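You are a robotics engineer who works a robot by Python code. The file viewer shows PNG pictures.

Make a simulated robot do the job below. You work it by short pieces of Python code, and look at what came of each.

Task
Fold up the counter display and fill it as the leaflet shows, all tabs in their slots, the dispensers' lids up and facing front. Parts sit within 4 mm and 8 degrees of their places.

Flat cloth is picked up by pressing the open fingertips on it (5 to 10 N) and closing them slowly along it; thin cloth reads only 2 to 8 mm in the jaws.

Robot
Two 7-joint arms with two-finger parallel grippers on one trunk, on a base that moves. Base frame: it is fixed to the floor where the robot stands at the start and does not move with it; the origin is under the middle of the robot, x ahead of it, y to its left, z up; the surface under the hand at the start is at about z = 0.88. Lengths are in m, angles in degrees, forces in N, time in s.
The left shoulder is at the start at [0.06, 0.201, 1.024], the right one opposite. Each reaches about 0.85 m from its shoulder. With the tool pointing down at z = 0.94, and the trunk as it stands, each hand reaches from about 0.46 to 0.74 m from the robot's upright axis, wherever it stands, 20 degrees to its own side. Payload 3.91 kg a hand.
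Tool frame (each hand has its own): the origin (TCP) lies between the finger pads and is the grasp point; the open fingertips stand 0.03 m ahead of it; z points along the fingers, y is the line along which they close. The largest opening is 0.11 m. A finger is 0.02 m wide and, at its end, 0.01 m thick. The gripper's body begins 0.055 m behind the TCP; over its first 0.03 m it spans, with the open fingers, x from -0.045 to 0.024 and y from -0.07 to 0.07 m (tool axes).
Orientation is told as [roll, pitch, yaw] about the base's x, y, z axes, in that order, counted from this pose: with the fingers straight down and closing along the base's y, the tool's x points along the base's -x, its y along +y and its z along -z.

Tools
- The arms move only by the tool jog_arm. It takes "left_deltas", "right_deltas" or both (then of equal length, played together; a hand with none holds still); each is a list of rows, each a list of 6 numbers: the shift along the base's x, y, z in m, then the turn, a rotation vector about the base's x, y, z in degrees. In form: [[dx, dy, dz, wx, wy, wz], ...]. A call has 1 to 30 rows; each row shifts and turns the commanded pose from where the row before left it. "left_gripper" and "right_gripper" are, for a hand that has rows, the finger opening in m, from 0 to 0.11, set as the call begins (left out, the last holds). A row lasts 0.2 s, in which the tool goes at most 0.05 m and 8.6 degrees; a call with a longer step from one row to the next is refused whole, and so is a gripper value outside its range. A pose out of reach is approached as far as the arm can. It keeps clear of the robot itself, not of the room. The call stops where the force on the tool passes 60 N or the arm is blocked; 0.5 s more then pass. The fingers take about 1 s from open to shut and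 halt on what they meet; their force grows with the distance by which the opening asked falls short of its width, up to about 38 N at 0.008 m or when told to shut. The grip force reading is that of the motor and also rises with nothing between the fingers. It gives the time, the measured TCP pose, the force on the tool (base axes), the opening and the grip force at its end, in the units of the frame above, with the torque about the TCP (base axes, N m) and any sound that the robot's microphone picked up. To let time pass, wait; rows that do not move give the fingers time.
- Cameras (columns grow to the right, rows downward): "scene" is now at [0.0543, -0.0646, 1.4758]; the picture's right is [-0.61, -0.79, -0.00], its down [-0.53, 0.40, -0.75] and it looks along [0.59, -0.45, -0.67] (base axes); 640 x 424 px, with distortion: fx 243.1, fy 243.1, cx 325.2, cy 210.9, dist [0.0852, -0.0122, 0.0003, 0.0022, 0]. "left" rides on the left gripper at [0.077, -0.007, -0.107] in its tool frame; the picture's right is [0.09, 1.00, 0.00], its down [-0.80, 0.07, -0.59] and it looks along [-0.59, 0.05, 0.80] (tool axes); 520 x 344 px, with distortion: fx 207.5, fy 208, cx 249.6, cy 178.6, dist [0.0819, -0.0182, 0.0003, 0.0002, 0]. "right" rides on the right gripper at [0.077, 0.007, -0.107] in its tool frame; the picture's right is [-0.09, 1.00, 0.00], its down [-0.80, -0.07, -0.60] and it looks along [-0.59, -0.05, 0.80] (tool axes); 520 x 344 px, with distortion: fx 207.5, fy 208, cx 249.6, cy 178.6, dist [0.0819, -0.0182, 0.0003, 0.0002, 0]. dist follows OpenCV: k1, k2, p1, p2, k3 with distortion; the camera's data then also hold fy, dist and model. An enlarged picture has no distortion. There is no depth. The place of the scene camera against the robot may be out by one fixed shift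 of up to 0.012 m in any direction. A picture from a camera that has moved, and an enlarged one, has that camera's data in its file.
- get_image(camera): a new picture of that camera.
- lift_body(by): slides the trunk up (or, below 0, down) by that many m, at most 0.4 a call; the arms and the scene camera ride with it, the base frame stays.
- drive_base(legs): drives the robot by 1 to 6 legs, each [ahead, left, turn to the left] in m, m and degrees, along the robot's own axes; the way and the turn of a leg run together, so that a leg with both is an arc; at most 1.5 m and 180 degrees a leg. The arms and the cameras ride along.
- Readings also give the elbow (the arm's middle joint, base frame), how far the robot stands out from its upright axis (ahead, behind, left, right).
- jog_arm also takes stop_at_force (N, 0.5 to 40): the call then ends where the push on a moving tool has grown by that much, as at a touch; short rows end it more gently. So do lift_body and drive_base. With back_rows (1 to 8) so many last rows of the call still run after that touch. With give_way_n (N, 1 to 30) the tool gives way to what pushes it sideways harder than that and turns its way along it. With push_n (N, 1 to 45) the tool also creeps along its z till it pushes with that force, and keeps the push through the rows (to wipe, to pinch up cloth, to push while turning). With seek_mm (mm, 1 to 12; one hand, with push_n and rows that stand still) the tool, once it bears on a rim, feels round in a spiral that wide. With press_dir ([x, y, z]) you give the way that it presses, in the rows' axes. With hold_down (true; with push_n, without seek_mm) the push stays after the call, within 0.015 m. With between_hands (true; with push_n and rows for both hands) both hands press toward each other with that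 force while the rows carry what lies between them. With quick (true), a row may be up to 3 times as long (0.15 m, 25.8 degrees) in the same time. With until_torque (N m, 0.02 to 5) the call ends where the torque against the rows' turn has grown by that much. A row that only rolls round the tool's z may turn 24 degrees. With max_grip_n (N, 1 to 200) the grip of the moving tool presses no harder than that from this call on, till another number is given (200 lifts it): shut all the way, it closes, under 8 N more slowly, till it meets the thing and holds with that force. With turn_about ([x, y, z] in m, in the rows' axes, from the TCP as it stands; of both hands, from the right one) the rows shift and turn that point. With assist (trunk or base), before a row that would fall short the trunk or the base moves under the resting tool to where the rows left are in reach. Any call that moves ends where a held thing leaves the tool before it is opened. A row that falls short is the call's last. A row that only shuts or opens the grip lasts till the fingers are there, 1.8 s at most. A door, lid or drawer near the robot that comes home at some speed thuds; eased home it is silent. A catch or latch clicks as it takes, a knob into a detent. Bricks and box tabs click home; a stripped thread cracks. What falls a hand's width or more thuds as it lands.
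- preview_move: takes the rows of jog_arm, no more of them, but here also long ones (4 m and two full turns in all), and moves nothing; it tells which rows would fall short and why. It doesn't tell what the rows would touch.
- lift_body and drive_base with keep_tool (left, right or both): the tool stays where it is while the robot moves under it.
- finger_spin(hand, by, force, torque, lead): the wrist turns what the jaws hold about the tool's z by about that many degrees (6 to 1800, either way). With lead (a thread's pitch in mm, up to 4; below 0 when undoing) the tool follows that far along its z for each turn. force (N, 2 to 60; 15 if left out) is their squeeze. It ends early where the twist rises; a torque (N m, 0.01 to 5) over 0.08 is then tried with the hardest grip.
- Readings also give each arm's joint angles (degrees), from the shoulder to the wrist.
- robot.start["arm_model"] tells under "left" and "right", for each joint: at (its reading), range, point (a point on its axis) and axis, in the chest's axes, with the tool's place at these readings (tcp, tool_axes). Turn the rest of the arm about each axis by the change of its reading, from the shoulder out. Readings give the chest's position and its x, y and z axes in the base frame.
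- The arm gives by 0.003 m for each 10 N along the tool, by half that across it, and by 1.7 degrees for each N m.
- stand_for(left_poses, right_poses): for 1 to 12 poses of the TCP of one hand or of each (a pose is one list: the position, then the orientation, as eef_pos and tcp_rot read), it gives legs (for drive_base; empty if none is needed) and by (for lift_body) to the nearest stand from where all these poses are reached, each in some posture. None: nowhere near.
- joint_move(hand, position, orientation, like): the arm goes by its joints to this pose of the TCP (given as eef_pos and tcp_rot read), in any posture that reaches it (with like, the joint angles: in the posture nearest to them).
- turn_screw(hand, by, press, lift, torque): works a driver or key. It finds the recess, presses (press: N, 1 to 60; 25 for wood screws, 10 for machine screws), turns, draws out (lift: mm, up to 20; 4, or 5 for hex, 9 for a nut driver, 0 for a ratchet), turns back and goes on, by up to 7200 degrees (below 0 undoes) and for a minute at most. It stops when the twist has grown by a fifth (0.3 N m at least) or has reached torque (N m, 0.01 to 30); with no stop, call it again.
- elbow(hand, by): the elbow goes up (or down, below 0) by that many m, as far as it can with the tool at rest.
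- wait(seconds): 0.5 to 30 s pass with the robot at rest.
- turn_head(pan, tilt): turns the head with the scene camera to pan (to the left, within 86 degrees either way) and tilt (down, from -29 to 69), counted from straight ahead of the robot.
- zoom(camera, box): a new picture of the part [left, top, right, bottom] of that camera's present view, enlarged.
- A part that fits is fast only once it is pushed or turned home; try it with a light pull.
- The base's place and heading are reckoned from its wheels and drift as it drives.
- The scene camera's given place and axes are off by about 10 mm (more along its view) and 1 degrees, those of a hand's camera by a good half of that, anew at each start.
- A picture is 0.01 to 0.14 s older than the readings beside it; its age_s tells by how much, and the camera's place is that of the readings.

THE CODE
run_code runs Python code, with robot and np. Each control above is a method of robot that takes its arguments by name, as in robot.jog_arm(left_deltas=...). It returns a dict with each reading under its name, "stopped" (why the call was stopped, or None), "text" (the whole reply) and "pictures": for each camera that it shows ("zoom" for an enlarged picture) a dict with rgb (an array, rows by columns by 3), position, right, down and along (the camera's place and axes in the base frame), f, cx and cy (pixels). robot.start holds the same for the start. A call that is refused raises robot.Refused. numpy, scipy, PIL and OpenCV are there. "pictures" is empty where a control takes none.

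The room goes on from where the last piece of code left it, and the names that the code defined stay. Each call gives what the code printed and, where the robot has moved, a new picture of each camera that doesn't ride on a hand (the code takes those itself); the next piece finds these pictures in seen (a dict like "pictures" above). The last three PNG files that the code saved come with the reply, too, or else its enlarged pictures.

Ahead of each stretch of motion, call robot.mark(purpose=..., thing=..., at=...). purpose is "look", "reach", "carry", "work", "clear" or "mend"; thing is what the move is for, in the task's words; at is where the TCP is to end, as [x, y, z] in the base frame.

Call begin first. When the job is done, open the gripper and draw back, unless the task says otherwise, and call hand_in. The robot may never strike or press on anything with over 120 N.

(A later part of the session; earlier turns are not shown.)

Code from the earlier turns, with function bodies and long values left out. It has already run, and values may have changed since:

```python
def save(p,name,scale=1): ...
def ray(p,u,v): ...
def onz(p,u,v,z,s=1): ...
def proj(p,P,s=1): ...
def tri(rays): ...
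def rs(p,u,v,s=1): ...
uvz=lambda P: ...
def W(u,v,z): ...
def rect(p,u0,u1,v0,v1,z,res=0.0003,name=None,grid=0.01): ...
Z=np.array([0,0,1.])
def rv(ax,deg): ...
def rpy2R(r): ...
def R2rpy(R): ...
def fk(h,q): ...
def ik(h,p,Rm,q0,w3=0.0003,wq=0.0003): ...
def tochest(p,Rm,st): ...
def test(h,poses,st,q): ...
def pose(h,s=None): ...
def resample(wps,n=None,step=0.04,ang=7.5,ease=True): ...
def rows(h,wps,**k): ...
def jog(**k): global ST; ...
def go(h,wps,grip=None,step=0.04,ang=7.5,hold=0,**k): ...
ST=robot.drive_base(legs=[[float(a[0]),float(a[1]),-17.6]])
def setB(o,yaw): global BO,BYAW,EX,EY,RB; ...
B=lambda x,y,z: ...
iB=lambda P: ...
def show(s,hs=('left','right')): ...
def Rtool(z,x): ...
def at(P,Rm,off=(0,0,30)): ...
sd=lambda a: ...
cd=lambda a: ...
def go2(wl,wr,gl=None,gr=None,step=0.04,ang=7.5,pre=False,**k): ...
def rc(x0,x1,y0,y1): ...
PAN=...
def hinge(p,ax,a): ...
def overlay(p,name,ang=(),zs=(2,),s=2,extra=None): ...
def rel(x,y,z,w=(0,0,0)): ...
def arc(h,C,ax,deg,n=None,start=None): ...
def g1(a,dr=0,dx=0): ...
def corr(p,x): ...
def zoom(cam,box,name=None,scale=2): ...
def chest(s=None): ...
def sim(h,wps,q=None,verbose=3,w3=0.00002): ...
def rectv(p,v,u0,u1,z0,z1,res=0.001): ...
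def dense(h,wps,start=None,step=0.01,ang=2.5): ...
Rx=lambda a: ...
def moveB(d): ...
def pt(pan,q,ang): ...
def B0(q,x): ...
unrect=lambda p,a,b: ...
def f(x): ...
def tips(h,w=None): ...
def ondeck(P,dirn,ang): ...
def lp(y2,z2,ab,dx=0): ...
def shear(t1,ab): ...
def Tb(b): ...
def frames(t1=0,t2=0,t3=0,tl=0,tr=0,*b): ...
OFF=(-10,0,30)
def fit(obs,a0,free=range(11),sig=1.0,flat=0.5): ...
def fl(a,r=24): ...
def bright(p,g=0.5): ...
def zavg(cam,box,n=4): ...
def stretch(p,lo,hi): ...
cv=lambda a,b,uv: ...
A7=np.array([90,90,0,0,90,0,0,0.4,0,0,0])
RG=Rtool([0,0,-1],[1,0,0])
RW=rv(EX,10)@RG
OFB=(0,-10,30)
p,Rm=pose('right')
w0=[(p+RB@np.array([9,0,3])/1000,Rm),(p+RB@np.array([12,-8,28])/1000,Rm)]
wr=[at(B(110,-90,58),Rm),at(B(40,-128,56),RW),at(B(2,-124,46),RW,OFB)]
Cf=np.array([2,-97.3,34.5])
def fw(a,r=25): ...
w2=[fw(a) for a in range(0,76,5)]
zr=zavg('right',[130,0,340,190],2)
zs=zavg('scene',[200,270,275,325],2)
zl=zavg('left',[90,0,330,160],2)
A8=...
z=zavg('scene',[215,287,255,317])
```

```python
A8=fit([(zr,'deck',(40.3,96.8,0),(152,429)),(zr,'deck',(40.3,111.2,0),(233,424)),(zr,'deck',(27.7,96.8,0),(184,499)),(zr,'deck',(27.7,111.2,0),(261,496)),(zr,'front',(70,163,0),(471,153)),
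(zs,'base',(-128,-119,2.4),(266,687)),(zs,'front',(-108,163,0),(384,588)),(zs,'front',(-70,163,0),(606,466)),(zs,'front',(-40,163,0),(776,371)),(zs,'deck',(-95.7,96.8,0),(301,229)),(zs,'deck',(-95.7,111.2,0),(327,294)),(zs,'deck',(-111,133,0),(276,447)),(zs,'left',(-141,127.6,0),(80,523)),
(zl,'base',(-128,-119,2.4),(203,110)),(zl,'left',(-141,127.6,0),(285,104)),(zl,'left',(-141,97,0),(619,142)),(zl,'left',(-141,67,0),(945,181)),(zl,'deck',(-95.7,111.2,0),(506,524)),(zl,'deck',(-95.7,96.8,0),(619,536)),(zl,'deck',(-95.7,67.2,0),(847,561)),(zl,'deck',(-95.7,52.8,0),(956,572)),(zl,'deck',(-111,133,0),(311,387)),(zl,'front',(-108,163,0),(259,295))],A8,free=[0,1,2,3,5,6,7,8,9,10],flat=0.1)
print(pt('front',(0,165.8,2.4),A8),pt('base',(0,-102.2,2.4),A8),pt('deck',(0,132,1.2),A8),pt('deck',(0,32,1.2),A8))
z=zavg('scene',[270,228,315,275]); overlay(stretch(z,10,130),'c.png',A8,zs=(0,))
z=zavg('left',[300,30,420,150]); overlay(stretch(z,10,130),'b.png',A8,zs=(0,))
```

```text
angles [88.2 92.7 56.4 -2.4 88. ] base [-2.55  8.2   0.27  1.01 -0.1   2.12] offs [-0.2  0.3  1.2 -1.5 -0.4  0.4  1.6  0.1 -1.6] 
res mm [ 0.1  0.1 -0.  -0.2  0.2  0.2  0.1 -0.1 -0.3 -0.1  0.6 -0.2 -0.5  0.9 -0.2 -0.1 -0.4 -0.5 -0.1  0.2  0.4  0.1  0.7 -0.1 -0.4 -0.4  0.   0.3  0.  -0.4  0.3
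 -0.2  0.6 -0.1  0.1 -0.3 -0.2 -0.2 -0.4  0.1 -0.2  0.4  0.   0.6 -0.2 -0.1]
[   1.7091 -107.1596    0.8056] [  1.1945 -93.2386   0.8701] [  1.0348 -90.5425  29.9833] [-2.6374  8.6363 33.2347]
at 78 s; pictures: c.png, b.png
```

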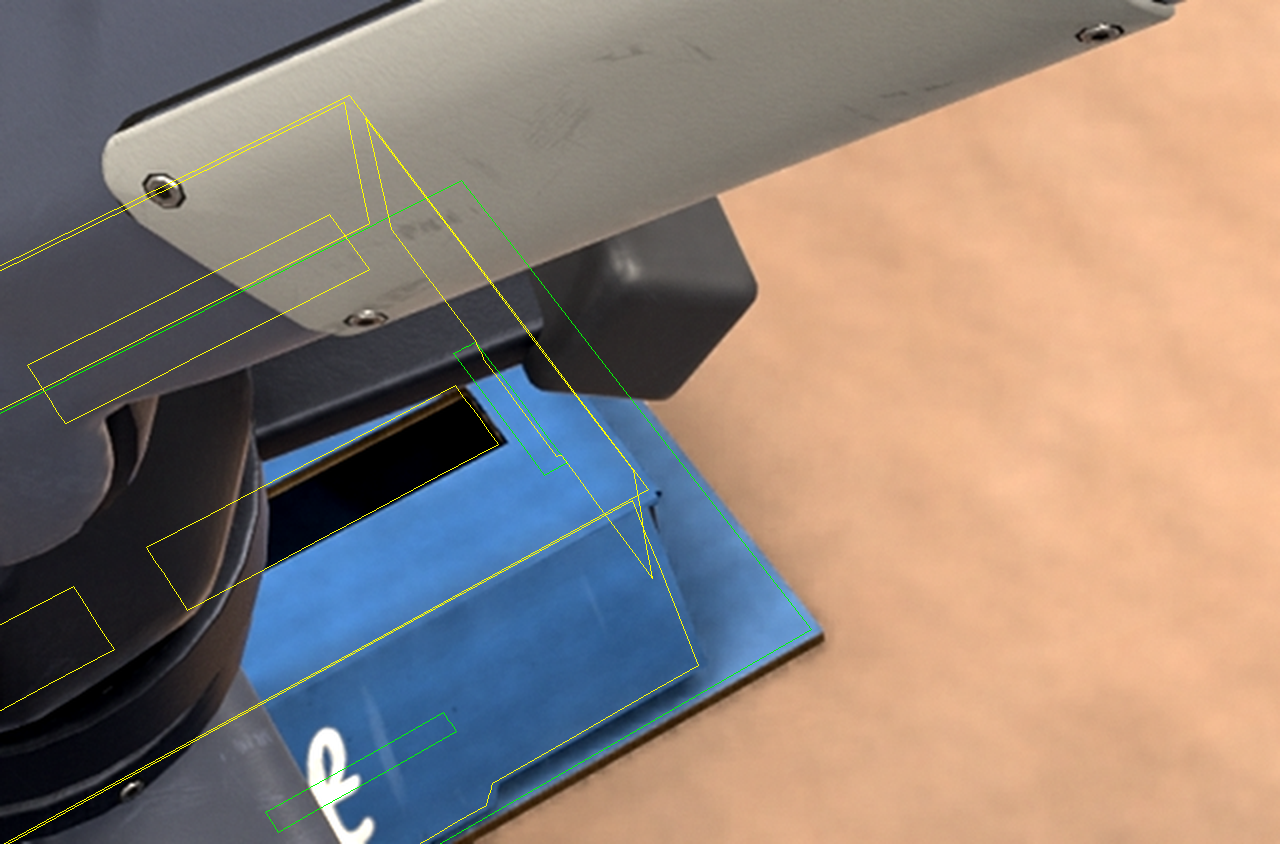

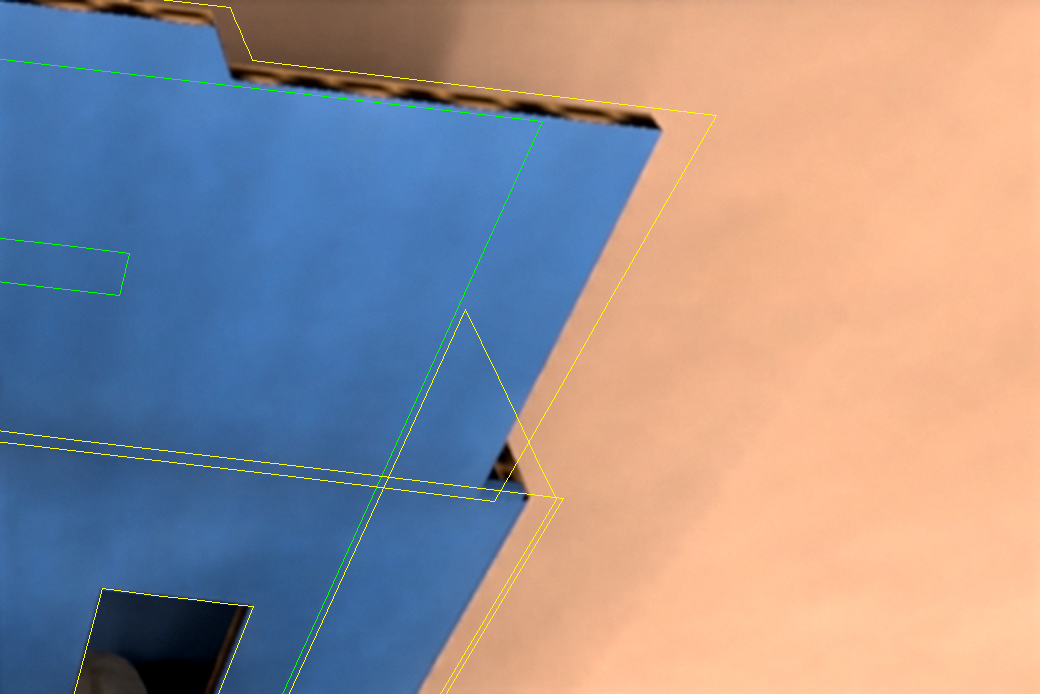

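```python
moveB((-2.5,7.5,2.1)); RG=Rtool([0,0,-1],[1,0,0])
robot.mark(purpose='work',thing='counter display, front tabs into their slots',at=(pose('right')[0]+EY*0.014).tolist())
jog(right_deltas=[rel(0,1.8,-0.4)]*5+[[0]*6]*3,stop_at_force=9); show(ST,['left'])
A9=np.array([89,90,75,0,88,0,0,0.4,0,0,0])
zr=zavg('right',[130,0,340,190],2); overlay(stretch(zr,10,130),'a.png',A9,zs=(0,))
zs=zavg('scene',[200,270,275,325],2); overlay(stretch(zs,10,110),'c.png',A9,zs=(0,))
zl=zavg('left',[90,0,330,160],2); save(bright(zl,0.7),'b.png',2)
```

```text
t 79.9 stopped: None
right TCP [   0.2 -123.7   38.9] tip [   0.5 -118.9    9.3] z [ 0.01   0.158 -0.987] y [-0.032 -0.987 -0.158] F [ -0.4 -13.5   5.2] T [-0.3  -0.06  0.07] w 0.0 g 23.3 
   q [4.7, 26.6, 23.8, 113.6, -46.3, 48.9, -38.0] elb [ 0.28 -0.52  1.3 ]
  > left_mean force: [10.14, -2.29, 2.1]
  > right_mean force: [-12.11, 4.45, 5.07]
t 79.9 stopped: None
left TCP [-71.2 -46.9  51.9] tip [-63.2 -47.7  23. ] z [ 0.269 -0.027 -0.963] y [-0.002  1.    -0.029] F [-0.7  9.6  2. ] T [ 0.18 -0.04  0.62] w 0.0281 g 27.6 
   q [-12.3, 55.1, 28.3, 74.6, -29.6, 61.5, -44.6] elb [0.41 0.01 1.23]
  > left_mean force: [10.14, -2.29, 2.1]
  > right_mean force: [-12.11, 4.45, 5.07]
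at 80 s; pictures: scene, a.png, c.png, b.png
```

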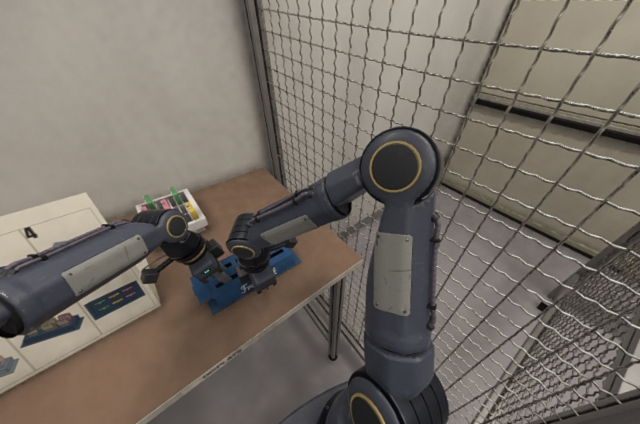

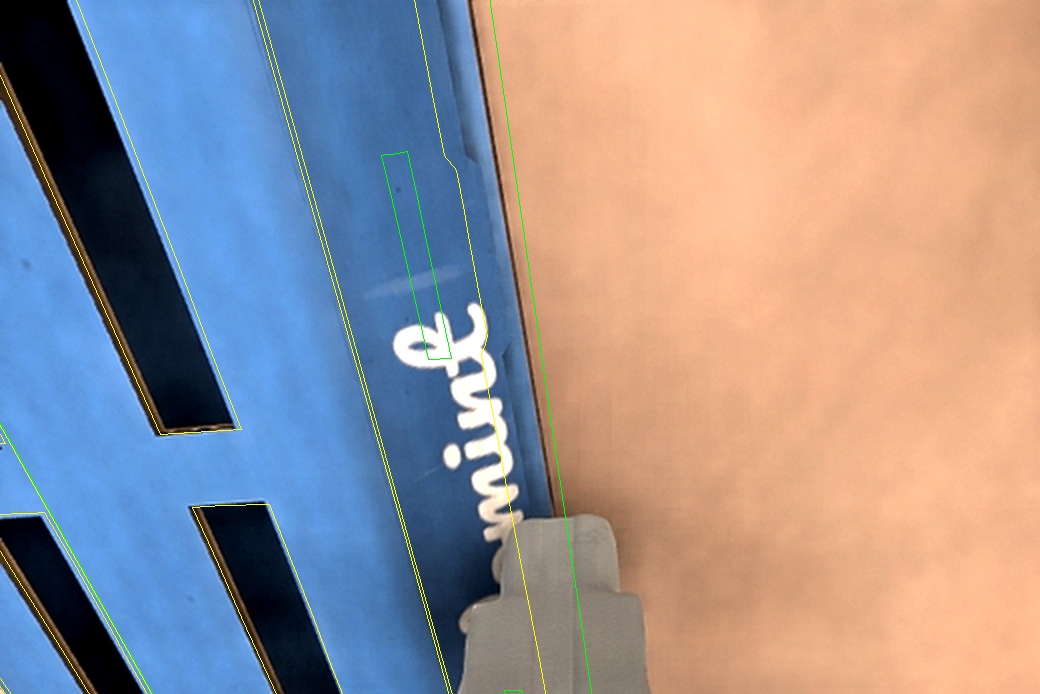

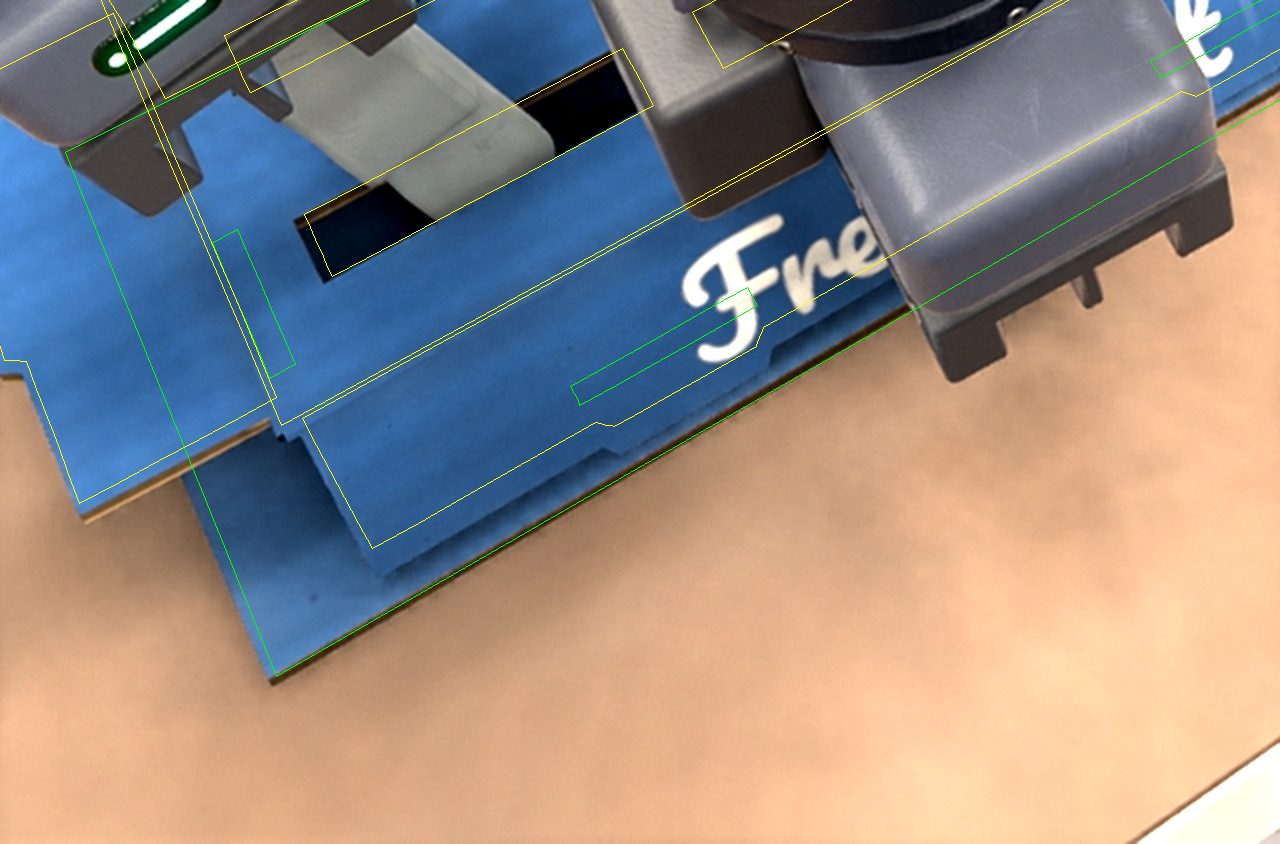

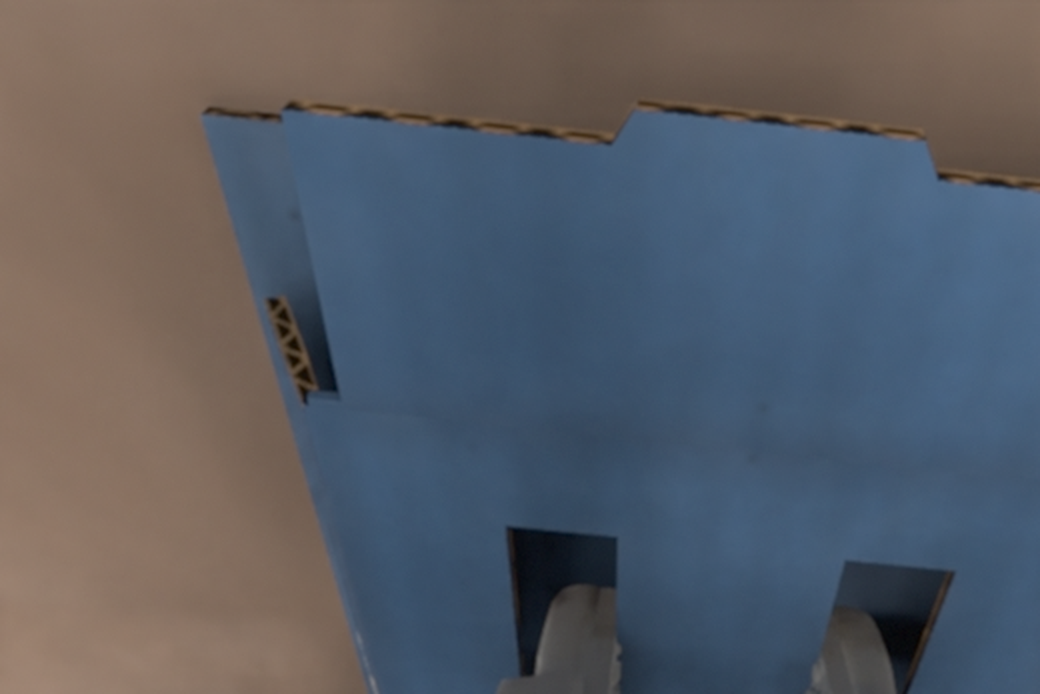

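```python
RW=rv(EX,10)@RG; RF2=Rtool([-sd(2),0,-cd(2)],[1,0,0]); RF2=rv(Z,-1.5)@RF2
p,Rm=pose('right')
w0=[(p+RB@np.array([0,-16,3])/1000,Rm),(p+RB@np.array([0,-27,12])/1000,Rm),(p+RB@np.array([5,-34,32])/1000,Rm)]
wr=[at(B(60,-125,56),Rm),at(B(125,-75,52),RF2),at(B(121,-57,16),RF2,OFF)]
sim('right',dense('right',w0+wr),verbose=6)
robot.mark(purpose='mend',thing='counter display, back the right wall',at=wr[-1][0].tolist())
go('right',w0,step=0.012); go('right',wr,grip=0.046,step=0.025); show(ST,['left'])
A9=np.array([89,90,25,0,88,0,0,0.4,0,0,0])
zr=zavg('right',[140,90,370,220],2); overlay(bright(zr,0.6),'a.png',A9,zs=(0,))
zs=zavg('scene',[190,230,320,330],2); overlay(zs if 0 else bright(zs,0.8),'c.png',A9,zs=(0,))
z=zavg('right',[205,150,292,208]); save(stretch(z,5,90),'b.png',2)
```

```text
0 [  5.  25.  24. 116. -46.  48. -37.] err 0.000 0.0 elbow [ 0.275 -0.512  1.307]
6 [  7.  18.  26. 117. -40.  52. -44.] err 0.000 0.0 elbow [ 0.232 -0.518  1.323]
12 [ 14.  17.  24. 111. -36.  54. -57.] err 0.000 0.0 elbow [ 0.226 -0.529  1.32 ]
18 [ 19.  24.  23.  98. -31.  63. -70.] err 0.000 0.0 elbow [ 0.258 -0.545  1.3  ]
24 [ 21.  31.  21.  92. -33.  62. -73.] err 0.000 0.0 elbow [ 0.294 -0.554  1.274]
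t 81.5 stopped: None
right TCP [   7.5 -152.3   68.6] tip [   7.7 -147.1   39. ] z [ 0.008  0.172 -0.985] y [-0.034 -0.985 -0.172] F [-0.5 -0.7  0.7] T [0. 0. 0.] w 0.0 g 23.3 
   q [5.4, 18.5, 26.1, 118.0, -41.7, 50.5, -40.1] elb [ 0.23 -0.52  1.32]
t 83.8 stopped: None
right TCP [129.9 -56.3  47.1] tip [128.9 -56.4  17.1] z [-0.033 -0.003 -0.999] y [-0.03  -1.     0.003] F [ 0.4 -0.1  0.2] T [-0.01 -0.03  0.01] w 0.0454 g 0.0 
   q [22.3, 31.6, 23.7, 91.6, -34.4, 63.0, -71.5] elb [ 0.29 -0.56  1.27]
t 83.8 stopped: None
left TCP [-71.4 -49.8  51.8] tip [-63.2 -50.9  23. ] z [ 0.272 -0.038 -0.962] y [ 0.022  0.999 -0.034] F [-1.9  0.7  3.5] T [ 0.19 -0.18  0.03] w 0.0281 g 27.7 
   q [-12.1, 55.1, 28.7, 75.1, -29.5, 61.7, -45.6] elb [0.41 0.01 1.23]
at 84 s; pictures: scene, a.png, c.png, b.png
```

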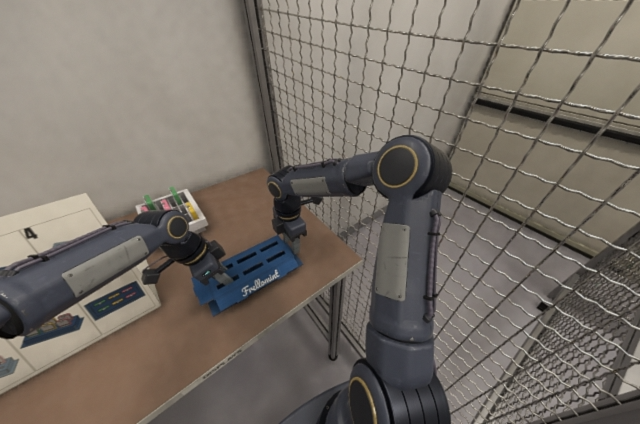

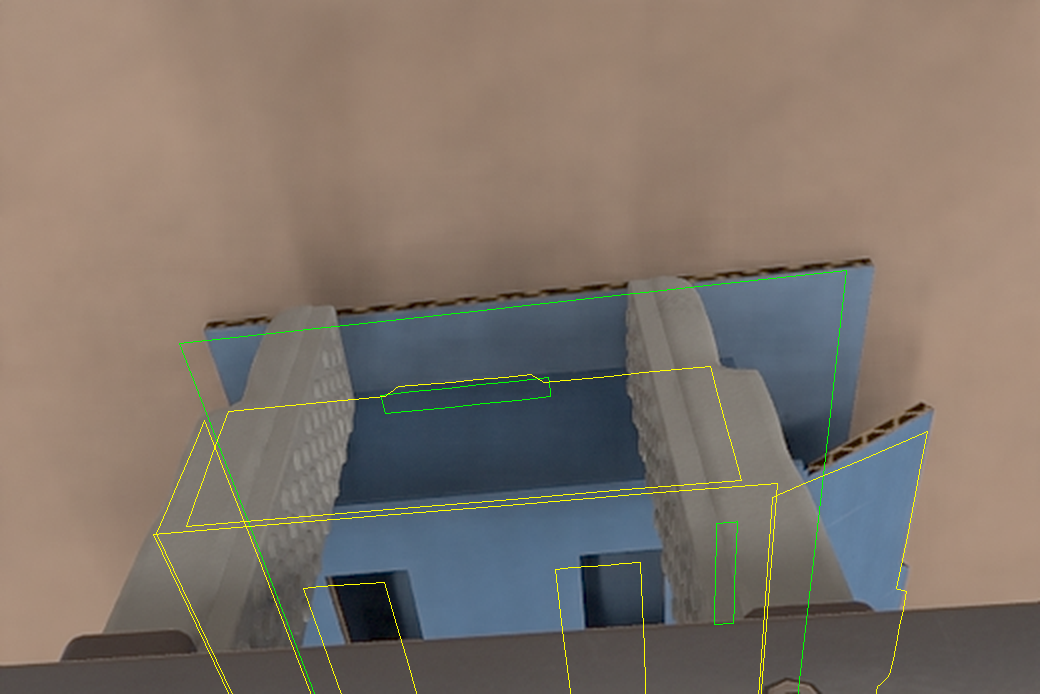

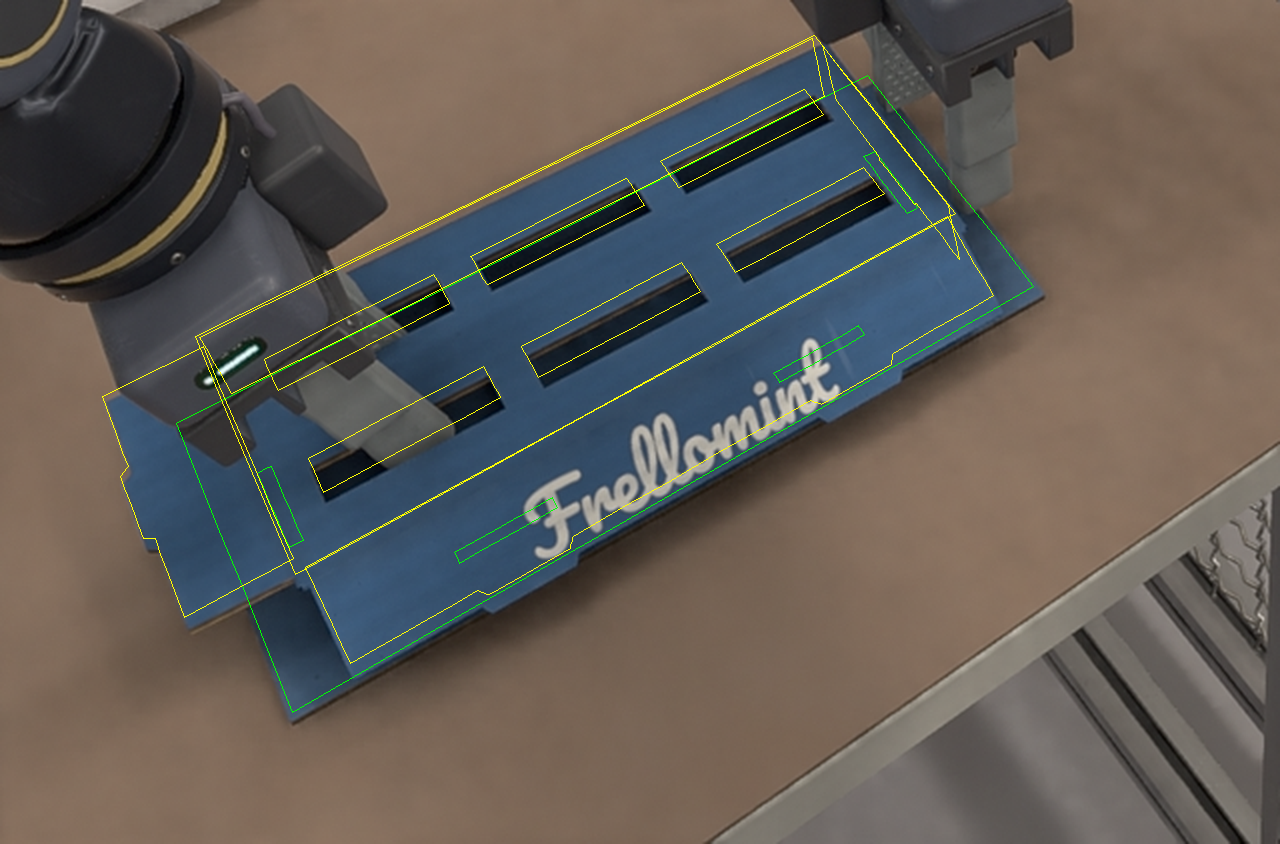

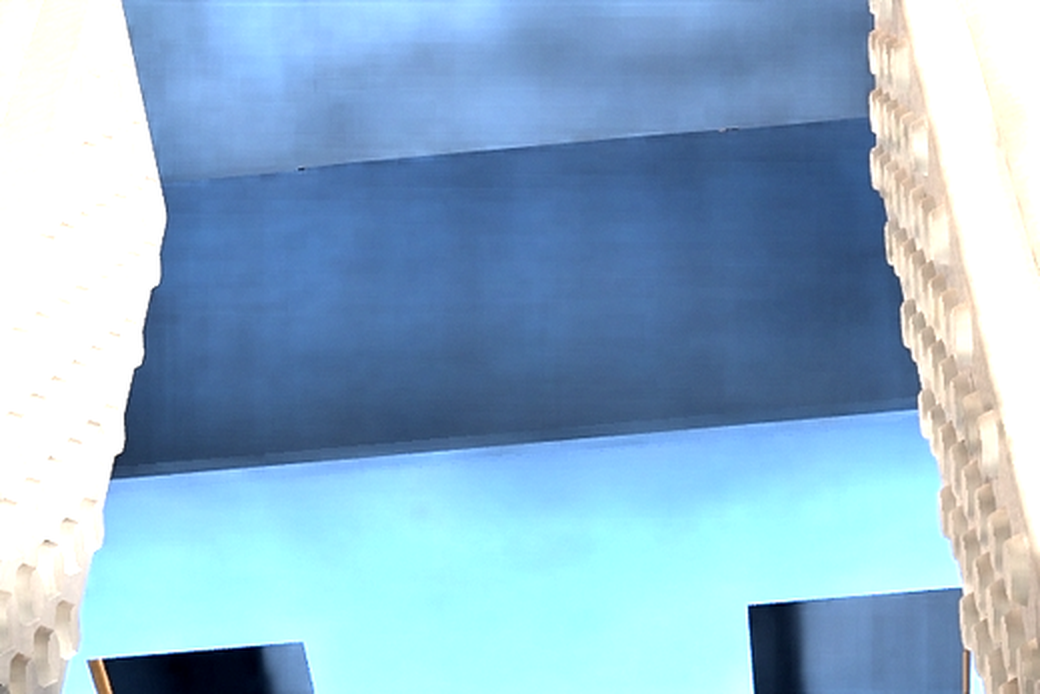

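```python
A9=fit([(zr,'base',(128,0,2.4),(204,331)),(zr,'base',(128,-119,2.4),(874,267)),(zr,'front',(108,163,0),(935,409)),(zr,'deck',(95.7,52.8,0),(324,576)),(zr,'deck',(95.7,67.2,0),(406,570)),(zr,'deck',(95.7,96.8,0),(580,556)),(zr,'right',(141,127.6,0),(732,358)),
(zs,'base',(-128,-119,2.4),(293,718)),(zs,'base',(128,-119,2.4),(1044,295)),(zs,'left',(-141,36.4,0),(107,403)),(zs,'left',(-141,127.6,0),(188,629))],A9,free=[0,1,2,3,4,5,6,7,8,9,10])
moveB((A9[5],A9[6],A9[10])); A9[[5,6,10]]=0
RG=Rtool([0,0,-1],[1,0,0]); RF2=Rtool([-sd(2),0,-cd(2)],[1,0,0])
p,Rm=pose('right'); print('edge',iB(p+Rm@np.array(OFF)/1000),'wall',pt('right',(141,82,0),A9),pt('right',(110,82,0),A9))
w=at(B(113.5,-50,7),RF2,OFF)
robot.mark(purpose='work',thing='counter display, hold the base and the right wall',at=w[0].tolist())
go('right',[w,at(B(112.6,-50,0),RF2,OFF)],step=0.003,stop_at_force=4)
p,Rm=pose('right'); print('edge',iB(p+Rm@np.array(OFF)/1000)); show(ST,['left'])
z=zavg('right',[190,135,310,215]); overlay(stretch(z,5,140),'b.png',A9,zs=(0,),extra=tips('right'))
```

```text
angles [89.3 90.8 31.3  2.4 88.8] base [ 1.08 -4.61  0.64 -0.68  0.4  -0.43] offs [ 0.4  1.  -0.4 -0.4 -1.   1.1] 
res mm [-0.3  0.1  0.3 -0.1 -0.1  0.2  0.3 -0.1  0.2 -0.1 -0.2  0.1 -0.1 -0.  -0.   0.2 -0.3  0.1  0.1  0.   0.3 -0.3]
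edge [118.2251 -50.6366  17.4482] wall [111.0596 -49.1966   2.6394] [110.6514 -48.8434  33.4176]
t 85.9 stopped: stopped in row 8 (right hand): the force on the tool changed by as much as was asked; the commanded pose now lies on the row's line, as far along as the tool got
right TCP [125.2 -49.5  33.2] tip [124.1 -49.3   3.2] z [-0.038  0.007 -0.999] y [ 0.005 -1.    -0.007] F [1.1 0.5 0.8] T [ 0.02 -0.02  0.01] w 0.0454 g 0.1 
   q [22.2, 32.7, 23.5, 92.8, -35.4, 60.6, -71.8] elb [ 0.3  -0.56  1.27]
  > stopped in row 8 (right hand): the force on the tool changed by as much as was asked; the commanded pose now lies on the row's line, as far along as the tool got
edge [114.0779 -49.3173   3.6067]
t 85.9 stopped: stopped in row 8 (right hand): the force on the tool changed by as much as was asked; the commanded pose now lies on the row's line, as far along as the tool got
left TCP [-72.  -45.7  51.9] tip [-63.9 -46.7  23. ] z [ 0.27  -0.034 -0.962] y [ 0.014  0.999 -0.032] F [-0.1  0.3  0.4] T [ 0.01 -0.01 -0.01] w 0.0281 g 27.7 
   q [-12.2, 55.0, 28.7, 75.1, -29.4, 61.8, -45.6] elb [0.41 0.01 1.23]
  > stopped in row 8 (right hand): the force on the tool changed by as much as was asked; the commanded pose now lies on the row's line, as far along as the tool got
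at 86 s; pictures: scene, b.png
```

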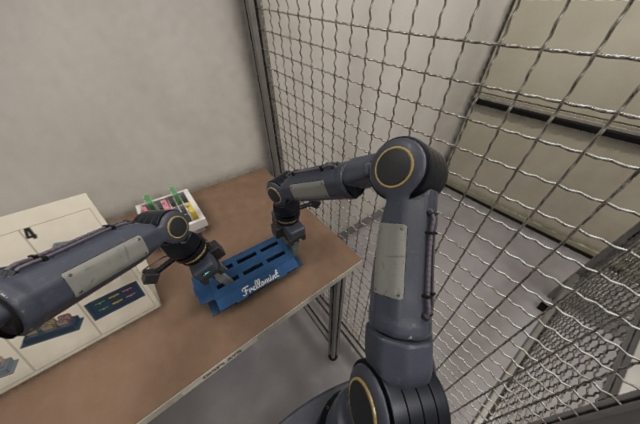

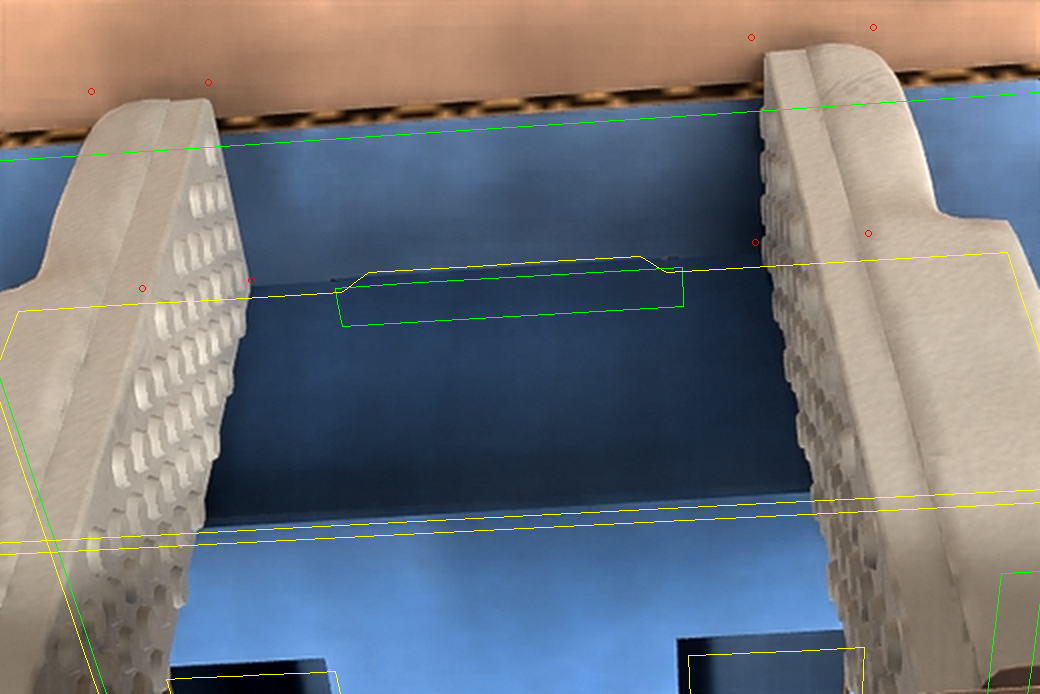

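```python
jog(right_deltas=[rel(-0.9,0,0.5),rel(-0.9,0,0),[0]*6,[0]*6]); show(ST,['left'])
z=zavg('right',[205,140,292,198]); save(stretch(z,5,80),'a.png',2)
```

```text
t 86.8 stopped: None
right TCP [123.9 -50.5  33.1] tip [122.8 -50.3   3.1] z [-0.037  0.005 -0.999] y [ 0.004 -1.    -0.005] F [ 2.3  0.6 -0.3] T [-0.01 -0.07 -0.07] w 0.0454 g 0.0 
   q [22.0, 32.7, 23.4, 92.9, -35.5, 60.6, -71.4] elb [ 0.3  -0.56  1.27]
  > left_mean force: [-0.02, 2.44, -0.28]
  > right_mean force: [-0.41, -2.1, -0.35]
t 86.8 stopped: None
left TCP [-72.6 -45.6  52.2] tip [-64.5 -46.6  23.3] z [ 0.269 -0.036 -0.963] y [ 0.012  0.999 -0.034] F [-2.7 -0.8  1.5] T [0.01 0.01 0.01] w 0.0281 g 27.8 
   q [-12.2, 55.0, 28.7, 75.1, -29.5, 61.9, -45.6] elb [0.41 0.01 1.23]
  > left_mean force: [-0.02, 2.44, -0.28]
  > right_mean force: [-0.41, -2.1, -0.35]
at 87 s; pictures: scene, a.png
```

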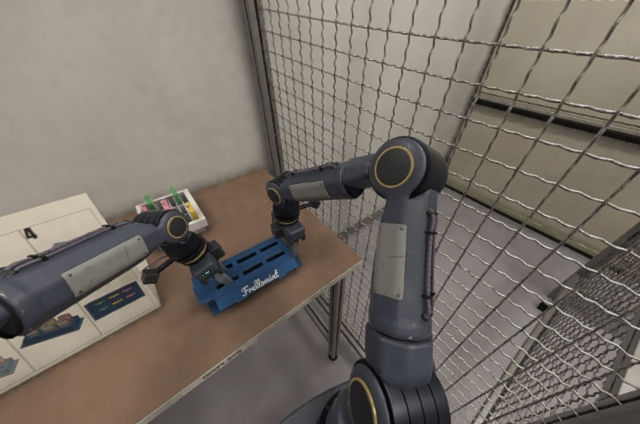

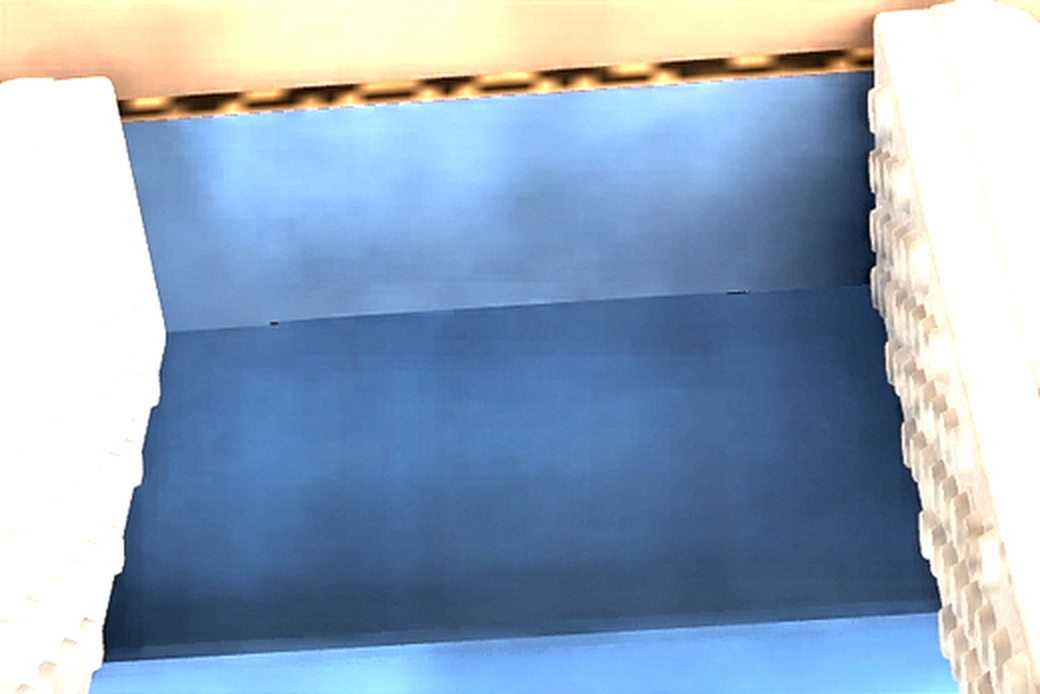

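```python
jog(right_deltas=[rel(-1.3,0,0),[0]*6,[0]*6,[0]*6]); show(ST,['left'])
z=zavg('right',[205,140,292,198]); save(stretch(z,5,80),'a.png',2)
```

```text
t 87.9 stopped: None
right TCP [123.3 -50.   33.9] tip [122.2 -49.8   3.9] z [-0.035  0.005 -0.999] y [ 0.005 -1.    -0.005] F [3.6 0.9 0. ] T [-0.   -0.14 -0.1 ] w 0.0454 g 0.2 
   q [21.8, 32.7, 23.3, 92.9, -35.6, 60.6, -71.2] elb [ 0.3  -0.56  1.27]
  > left_mean force: [1.03, 3.46, 0.33]
  > right_mean force: [-1.08, -3.23, -0.25]
t 87.9 stopped: None
left TCP [-72.5 -46.3  52. ] tip [-64.5 -47.3  23.1] z [ 0.267 -0.036 -0.963] y [ 0.012  0.999 -0.034] F [-3.1  0.5  1.6] T [ 0.01 -0.01  0.05] w 0.0281 g 27.6 
   q [-12.2, 55.0, 28.7, 75.1, -29.5, 61.9, -45.6] elb [0.41 0.01 1.23]
  > left_mean force: [1.03, 3.46, 0.33]
  > right_mean force: [-1.08, -3.23, -0.25]
at 88 s; pictures: scene, a.png
```

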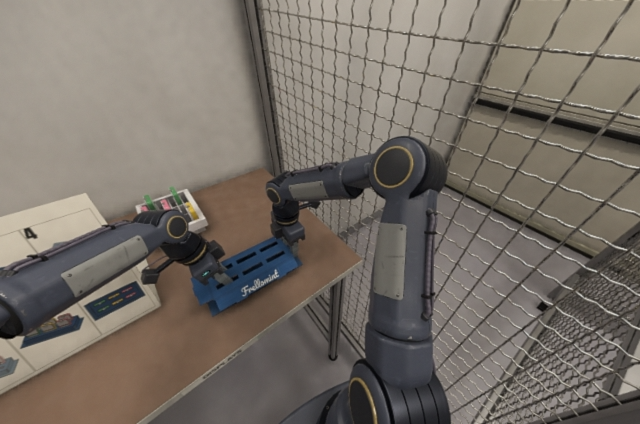

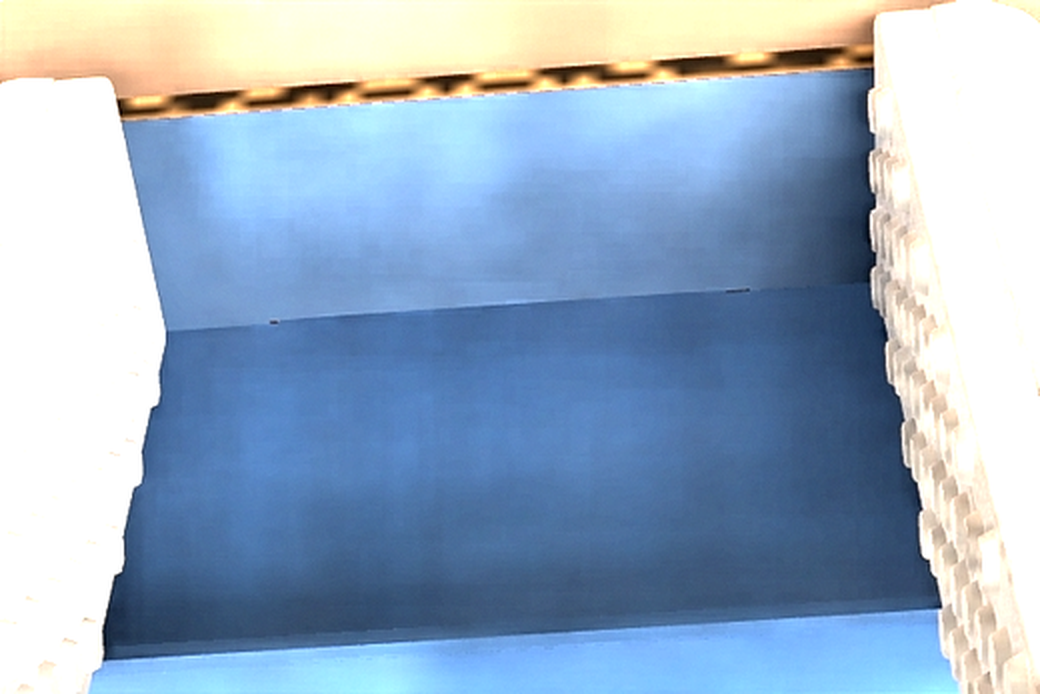

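```python
jog(right_deltas=[[0]*6]*4,push_n=18,press_dir=[0,0,-1],hold_down=True)
RL=Rtool([sd(12),0,-cd(12)],[-1,0,0])
p,Rm=pose('left'); w=at(B(-135,-50,44),RL,OFF)
robot.mark(purpose='reach',thing='counter display, left wall',at=w[0].tolist())
jog(left_deltas=[[0]*6],left_gripper=0.034,max_grip_n=200)
go('left',[(p-Rm[:,2]*0.026,Rm)],step=0.012)
go('left',[at(B(-100,-49,54),RL,OFF),w],grip=0.046,step=0.02); show(ST,['right'])
zl=zavg('left',[130,80,370,220],2); overlay(bright(zl,0.7),'b.png',A9,zs=(0,))
z=zavg('right',[205,140,292,198]); save(stretch(z,5,80),'a.png',2)
zs=zavg('scene',[190,230,320,330],2); overlay(bright(zs,0.8),'c.png',A9,zs=(0,))
```

```text
t 89.0 stopped: None
right TCP [122.6 -48.7  32.7] tip [121.7 -48.6   2.7] z [-0.031  0.005 -0.999] y [ 0.005 -1.    -0.005] F [ 4.9 -3.3 21.3] T [-0.28 -0.19 -0.03] w 0.0454 g 0.1 
   q [21.6, 33.1, 23.2, 92.5, -35.8, 60.7, -71.1] elb [ 0.3  -0.56  1.27]
  > left_mean force: [1.36, 2.42, 0.44]
  > right_mean force: [-2.9, -3.27, 14.65]
t 90.2 stopped: None
left TCP [-71.1 -46.2  51. ] tip [-63.1 -47.3  22.1] z [ 0.267 -0.037 -0.963] y [ 0.009  0.999 -0.035] F [ 0.4 -0.6 -0.4] T [-0.01  0.01 -0.01] w 0.0342 g 0.0 
   q [-12.4, 55.3, 28.5, 74.7, -29.5, 62.0, -45.4] elb [0.41 0.01 1.23]
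  > left_mean force: [0.33, 1.6, 0.94]
  > right_mean force: [-4.13, -2.9, 18.69]
t 91.4 stopped: None
left TCP [-80.2 -46.2  77.6] tip [-72.2 -47.3  48.7] z [ 0.267 -0.037 -0.963] y [ 0.011  0.999 -0.035] F [-0.3  0.9  0.3] T [ 0.01 -0.02  0.05] w 0.0342 g 0.1 
   q [-12.1, 52.6, 29.4, 73.9, -28.3, 65.3, -46.2] elb [0.4  0.02 1.23]
t 92.8 stopped: None
left TCP [-152.8  -51.2   71.7] tip [-146.3  -51.1   42.4] z [ 0.216  0.002 -0.976] y [0.004 1.    0.003] F [-0.3 -0.4  0.3] T [0.05 0.02 0.  ] w 0.0462 g 0.0 
   q [-5.6, 45.7, 27.9, 82.7, -29.8, 62.5, -50.1] elb [0.38 0.06 1.25]
t 92.8 stopped: None
right TCP [122.2 -49.9  33.4] tip [121.3 -49.8   3.4] z [-0.031  0.005 -0.999] y [ 0.007 -1.    -0.005] F [ 2.9 -1.3 16.3] T [-0.3  -0.2   0.03] w 0.0454 g 0.0 
   q [21.6, 33.2, 23.2, 92.4, -35.8, 60.8, -71.3] elb [ 0.3  -0.56  1.27]
at 93 s; pictures: scene, b.png, a.png, c.png
```

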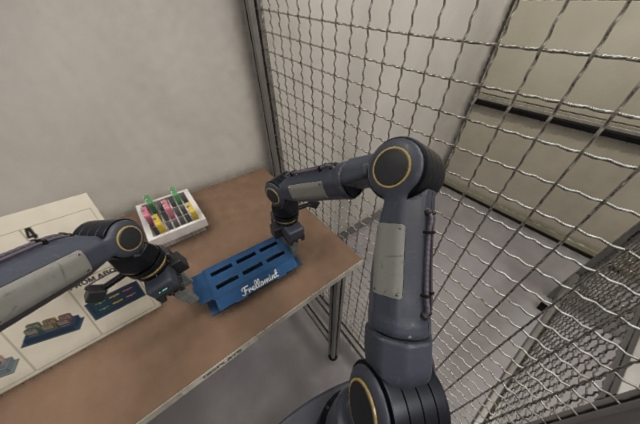

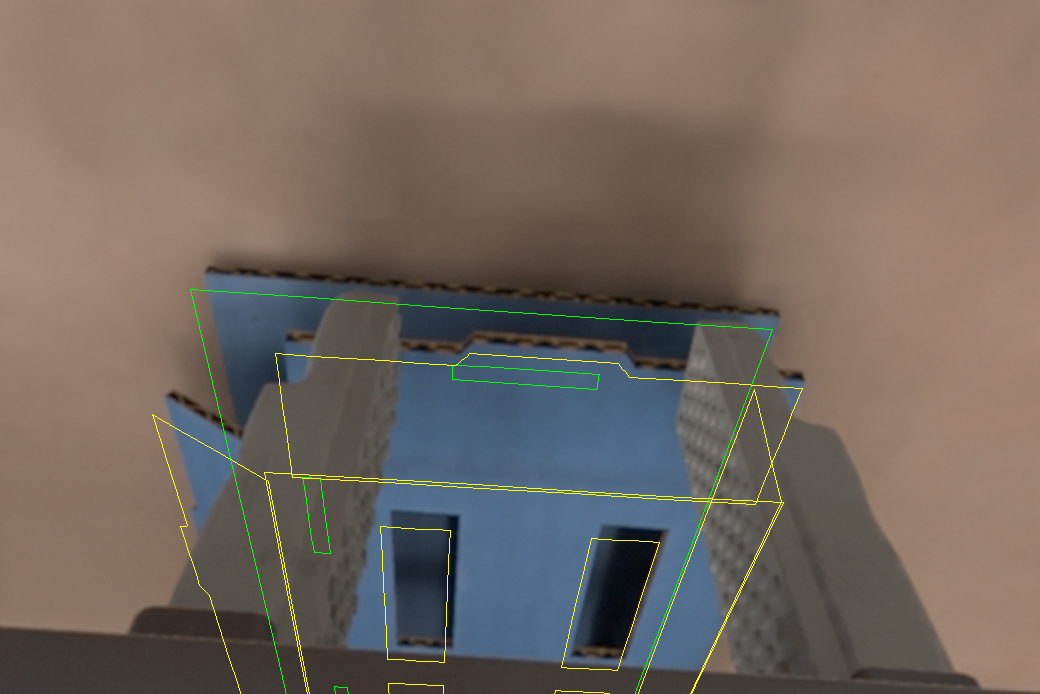

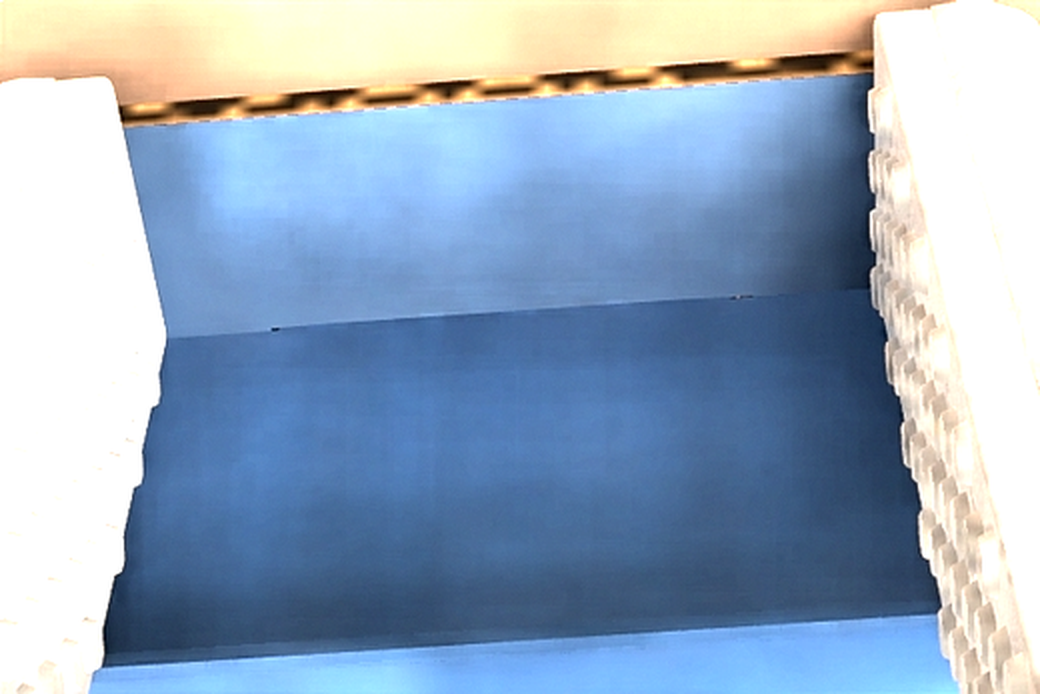

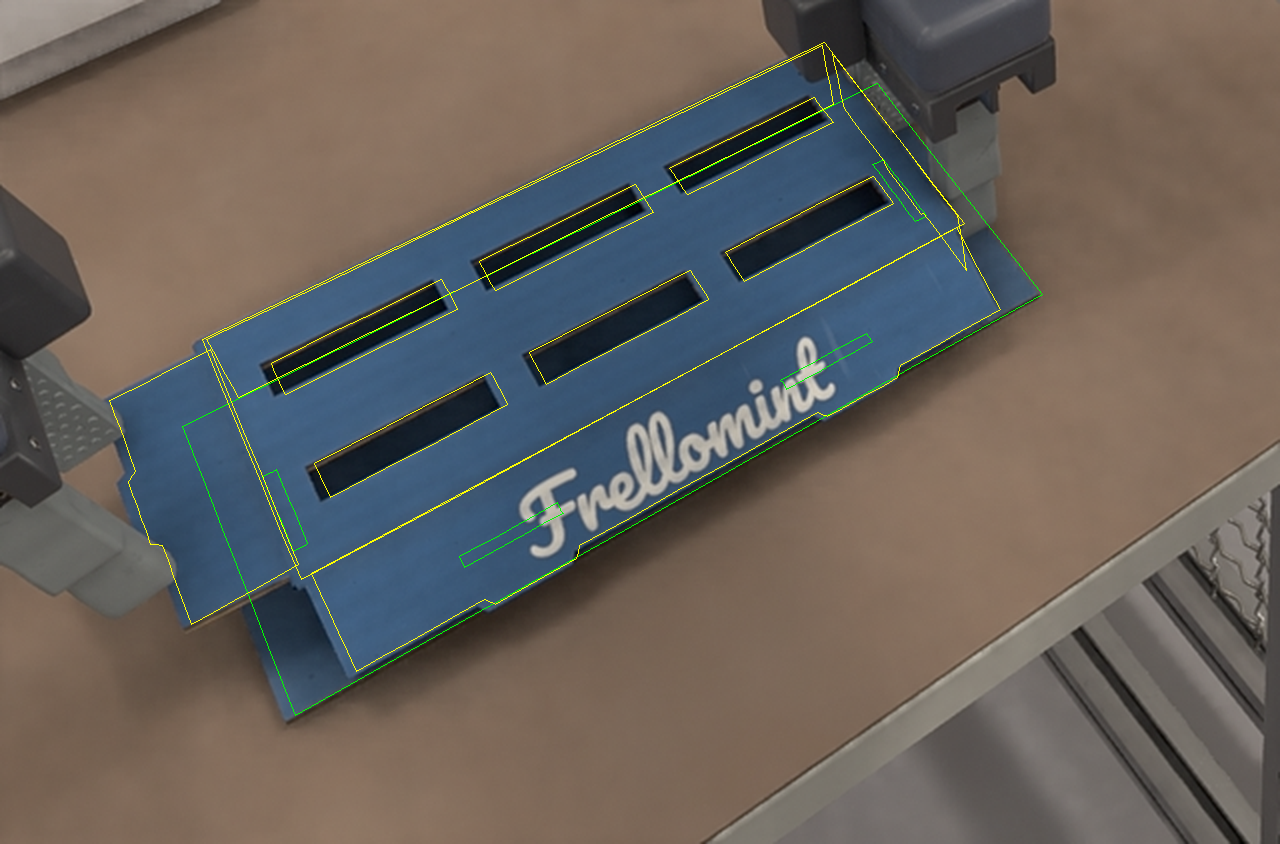

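```python
AL=fit([(zl,'base',(-128,-119,2.4),(204,274)),(zl,'base',(-128,0,2.4),(782,317)),(zl,'left',(-141,127.6,0),(285,341)),(zl,'left',(-141,36.4,0),(805,381)),(zl,'deck',(-95.7,111.2,0),(390,511)),(zl,'deck',(-95.7,96.8,0),(460,515)),(zl,'deck',(-95.7,67.2,0),(601,525)),(zl,'deck',(-95.7,52.8,0),(669,529)),(zl,'deck',(-40.3,111.2,0),(397,647)),(zl,'deck',(-40.3,67.2,0),(571,657))],[89.5,90.5,31,0,88.5,0,0,0.4,0,0,0],free=[3,5,6,7],sig=0.01,flat=0)
Cl=pt('deck',(-110,82,1.2),AL); print(Cl)
def fll(a,r=26): return at(B(*(Cl+[-r*cd(a)-1.2*sd(a),0,-r*sd(a)+1.2*cd(a)])),RL,OFF)
w2=[fll(a,24+2*a/60) for a in range(0,61,5)]
robot.mark(purpose='work',thing='counter display, fold the left wall down',at=fll(90)[0].tolist())
go('left',w2,step=0.005,hold=3,stop_at_force=8); show(ST,['right'])
AL[3]=58
zl=zavg('left',[150,100,350,220],2); overlay(stretch(zl,5,120),'b.png',AL,zs=(0,))
```

```text
angles [89.5 90.5 31.  -0.9 88.5] base [-0.87  2.18 -1.33  0.    0.    0.  ] offs [-0.  0. -0.] 
res mm [ 0.3  0.2  0.1  0.5  0.3 -0.   1.3 -0.2  0.  -0.1 -0.2  0.  -0.3 -0.1 -0.4 -0.1 -0.4 -0.1 -0.8 -0.1]
[-110.1001  -47.1946   31.6377]
t 95.3 stopped: None
left TCP [-140.2  -46.6   36.2] tip [-134.2  -46.6    6.8] z [ 0.199 -0.002 -0.98 ] y [-0.005  1.    -0.003] F [-3.4  0.2  1.3] T [-0.04  0.04 -0.03] w 0.0461 g 0.0 
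   q [-7.1, 50.0, 25.7, 82.4, -31.9, 59.2, -48.1] elb [0.4  0.04 1.24]
  > left_mean force: [1.17, 3.27, 1.71]
  > right_mean force: [-2.76, -2.7, 17.38]
t 95.3 stopped: None
right TCP [122.1 -49.9  33.5] tip [121.1 -49.8   3.5] z [-0.031  0.003 -1.   ] y [ 0.006 -1.    -0.003] F [ 2.7 -1.3 17. ] T [-0.25 -0.17 -0.07] w 0.0454 g 0.1 
   q [21.6, 33.2, 23.2, 92.5, -35.8, 60.8, -71.1] elb [ 0.3  -0.56  1.27]
  > left_mean force: [1.17, 3.27, 1.71]
  > right_mean force: [-2.76, -2.7, 17.38]
at 95 s; pictures: scene, b.png
```

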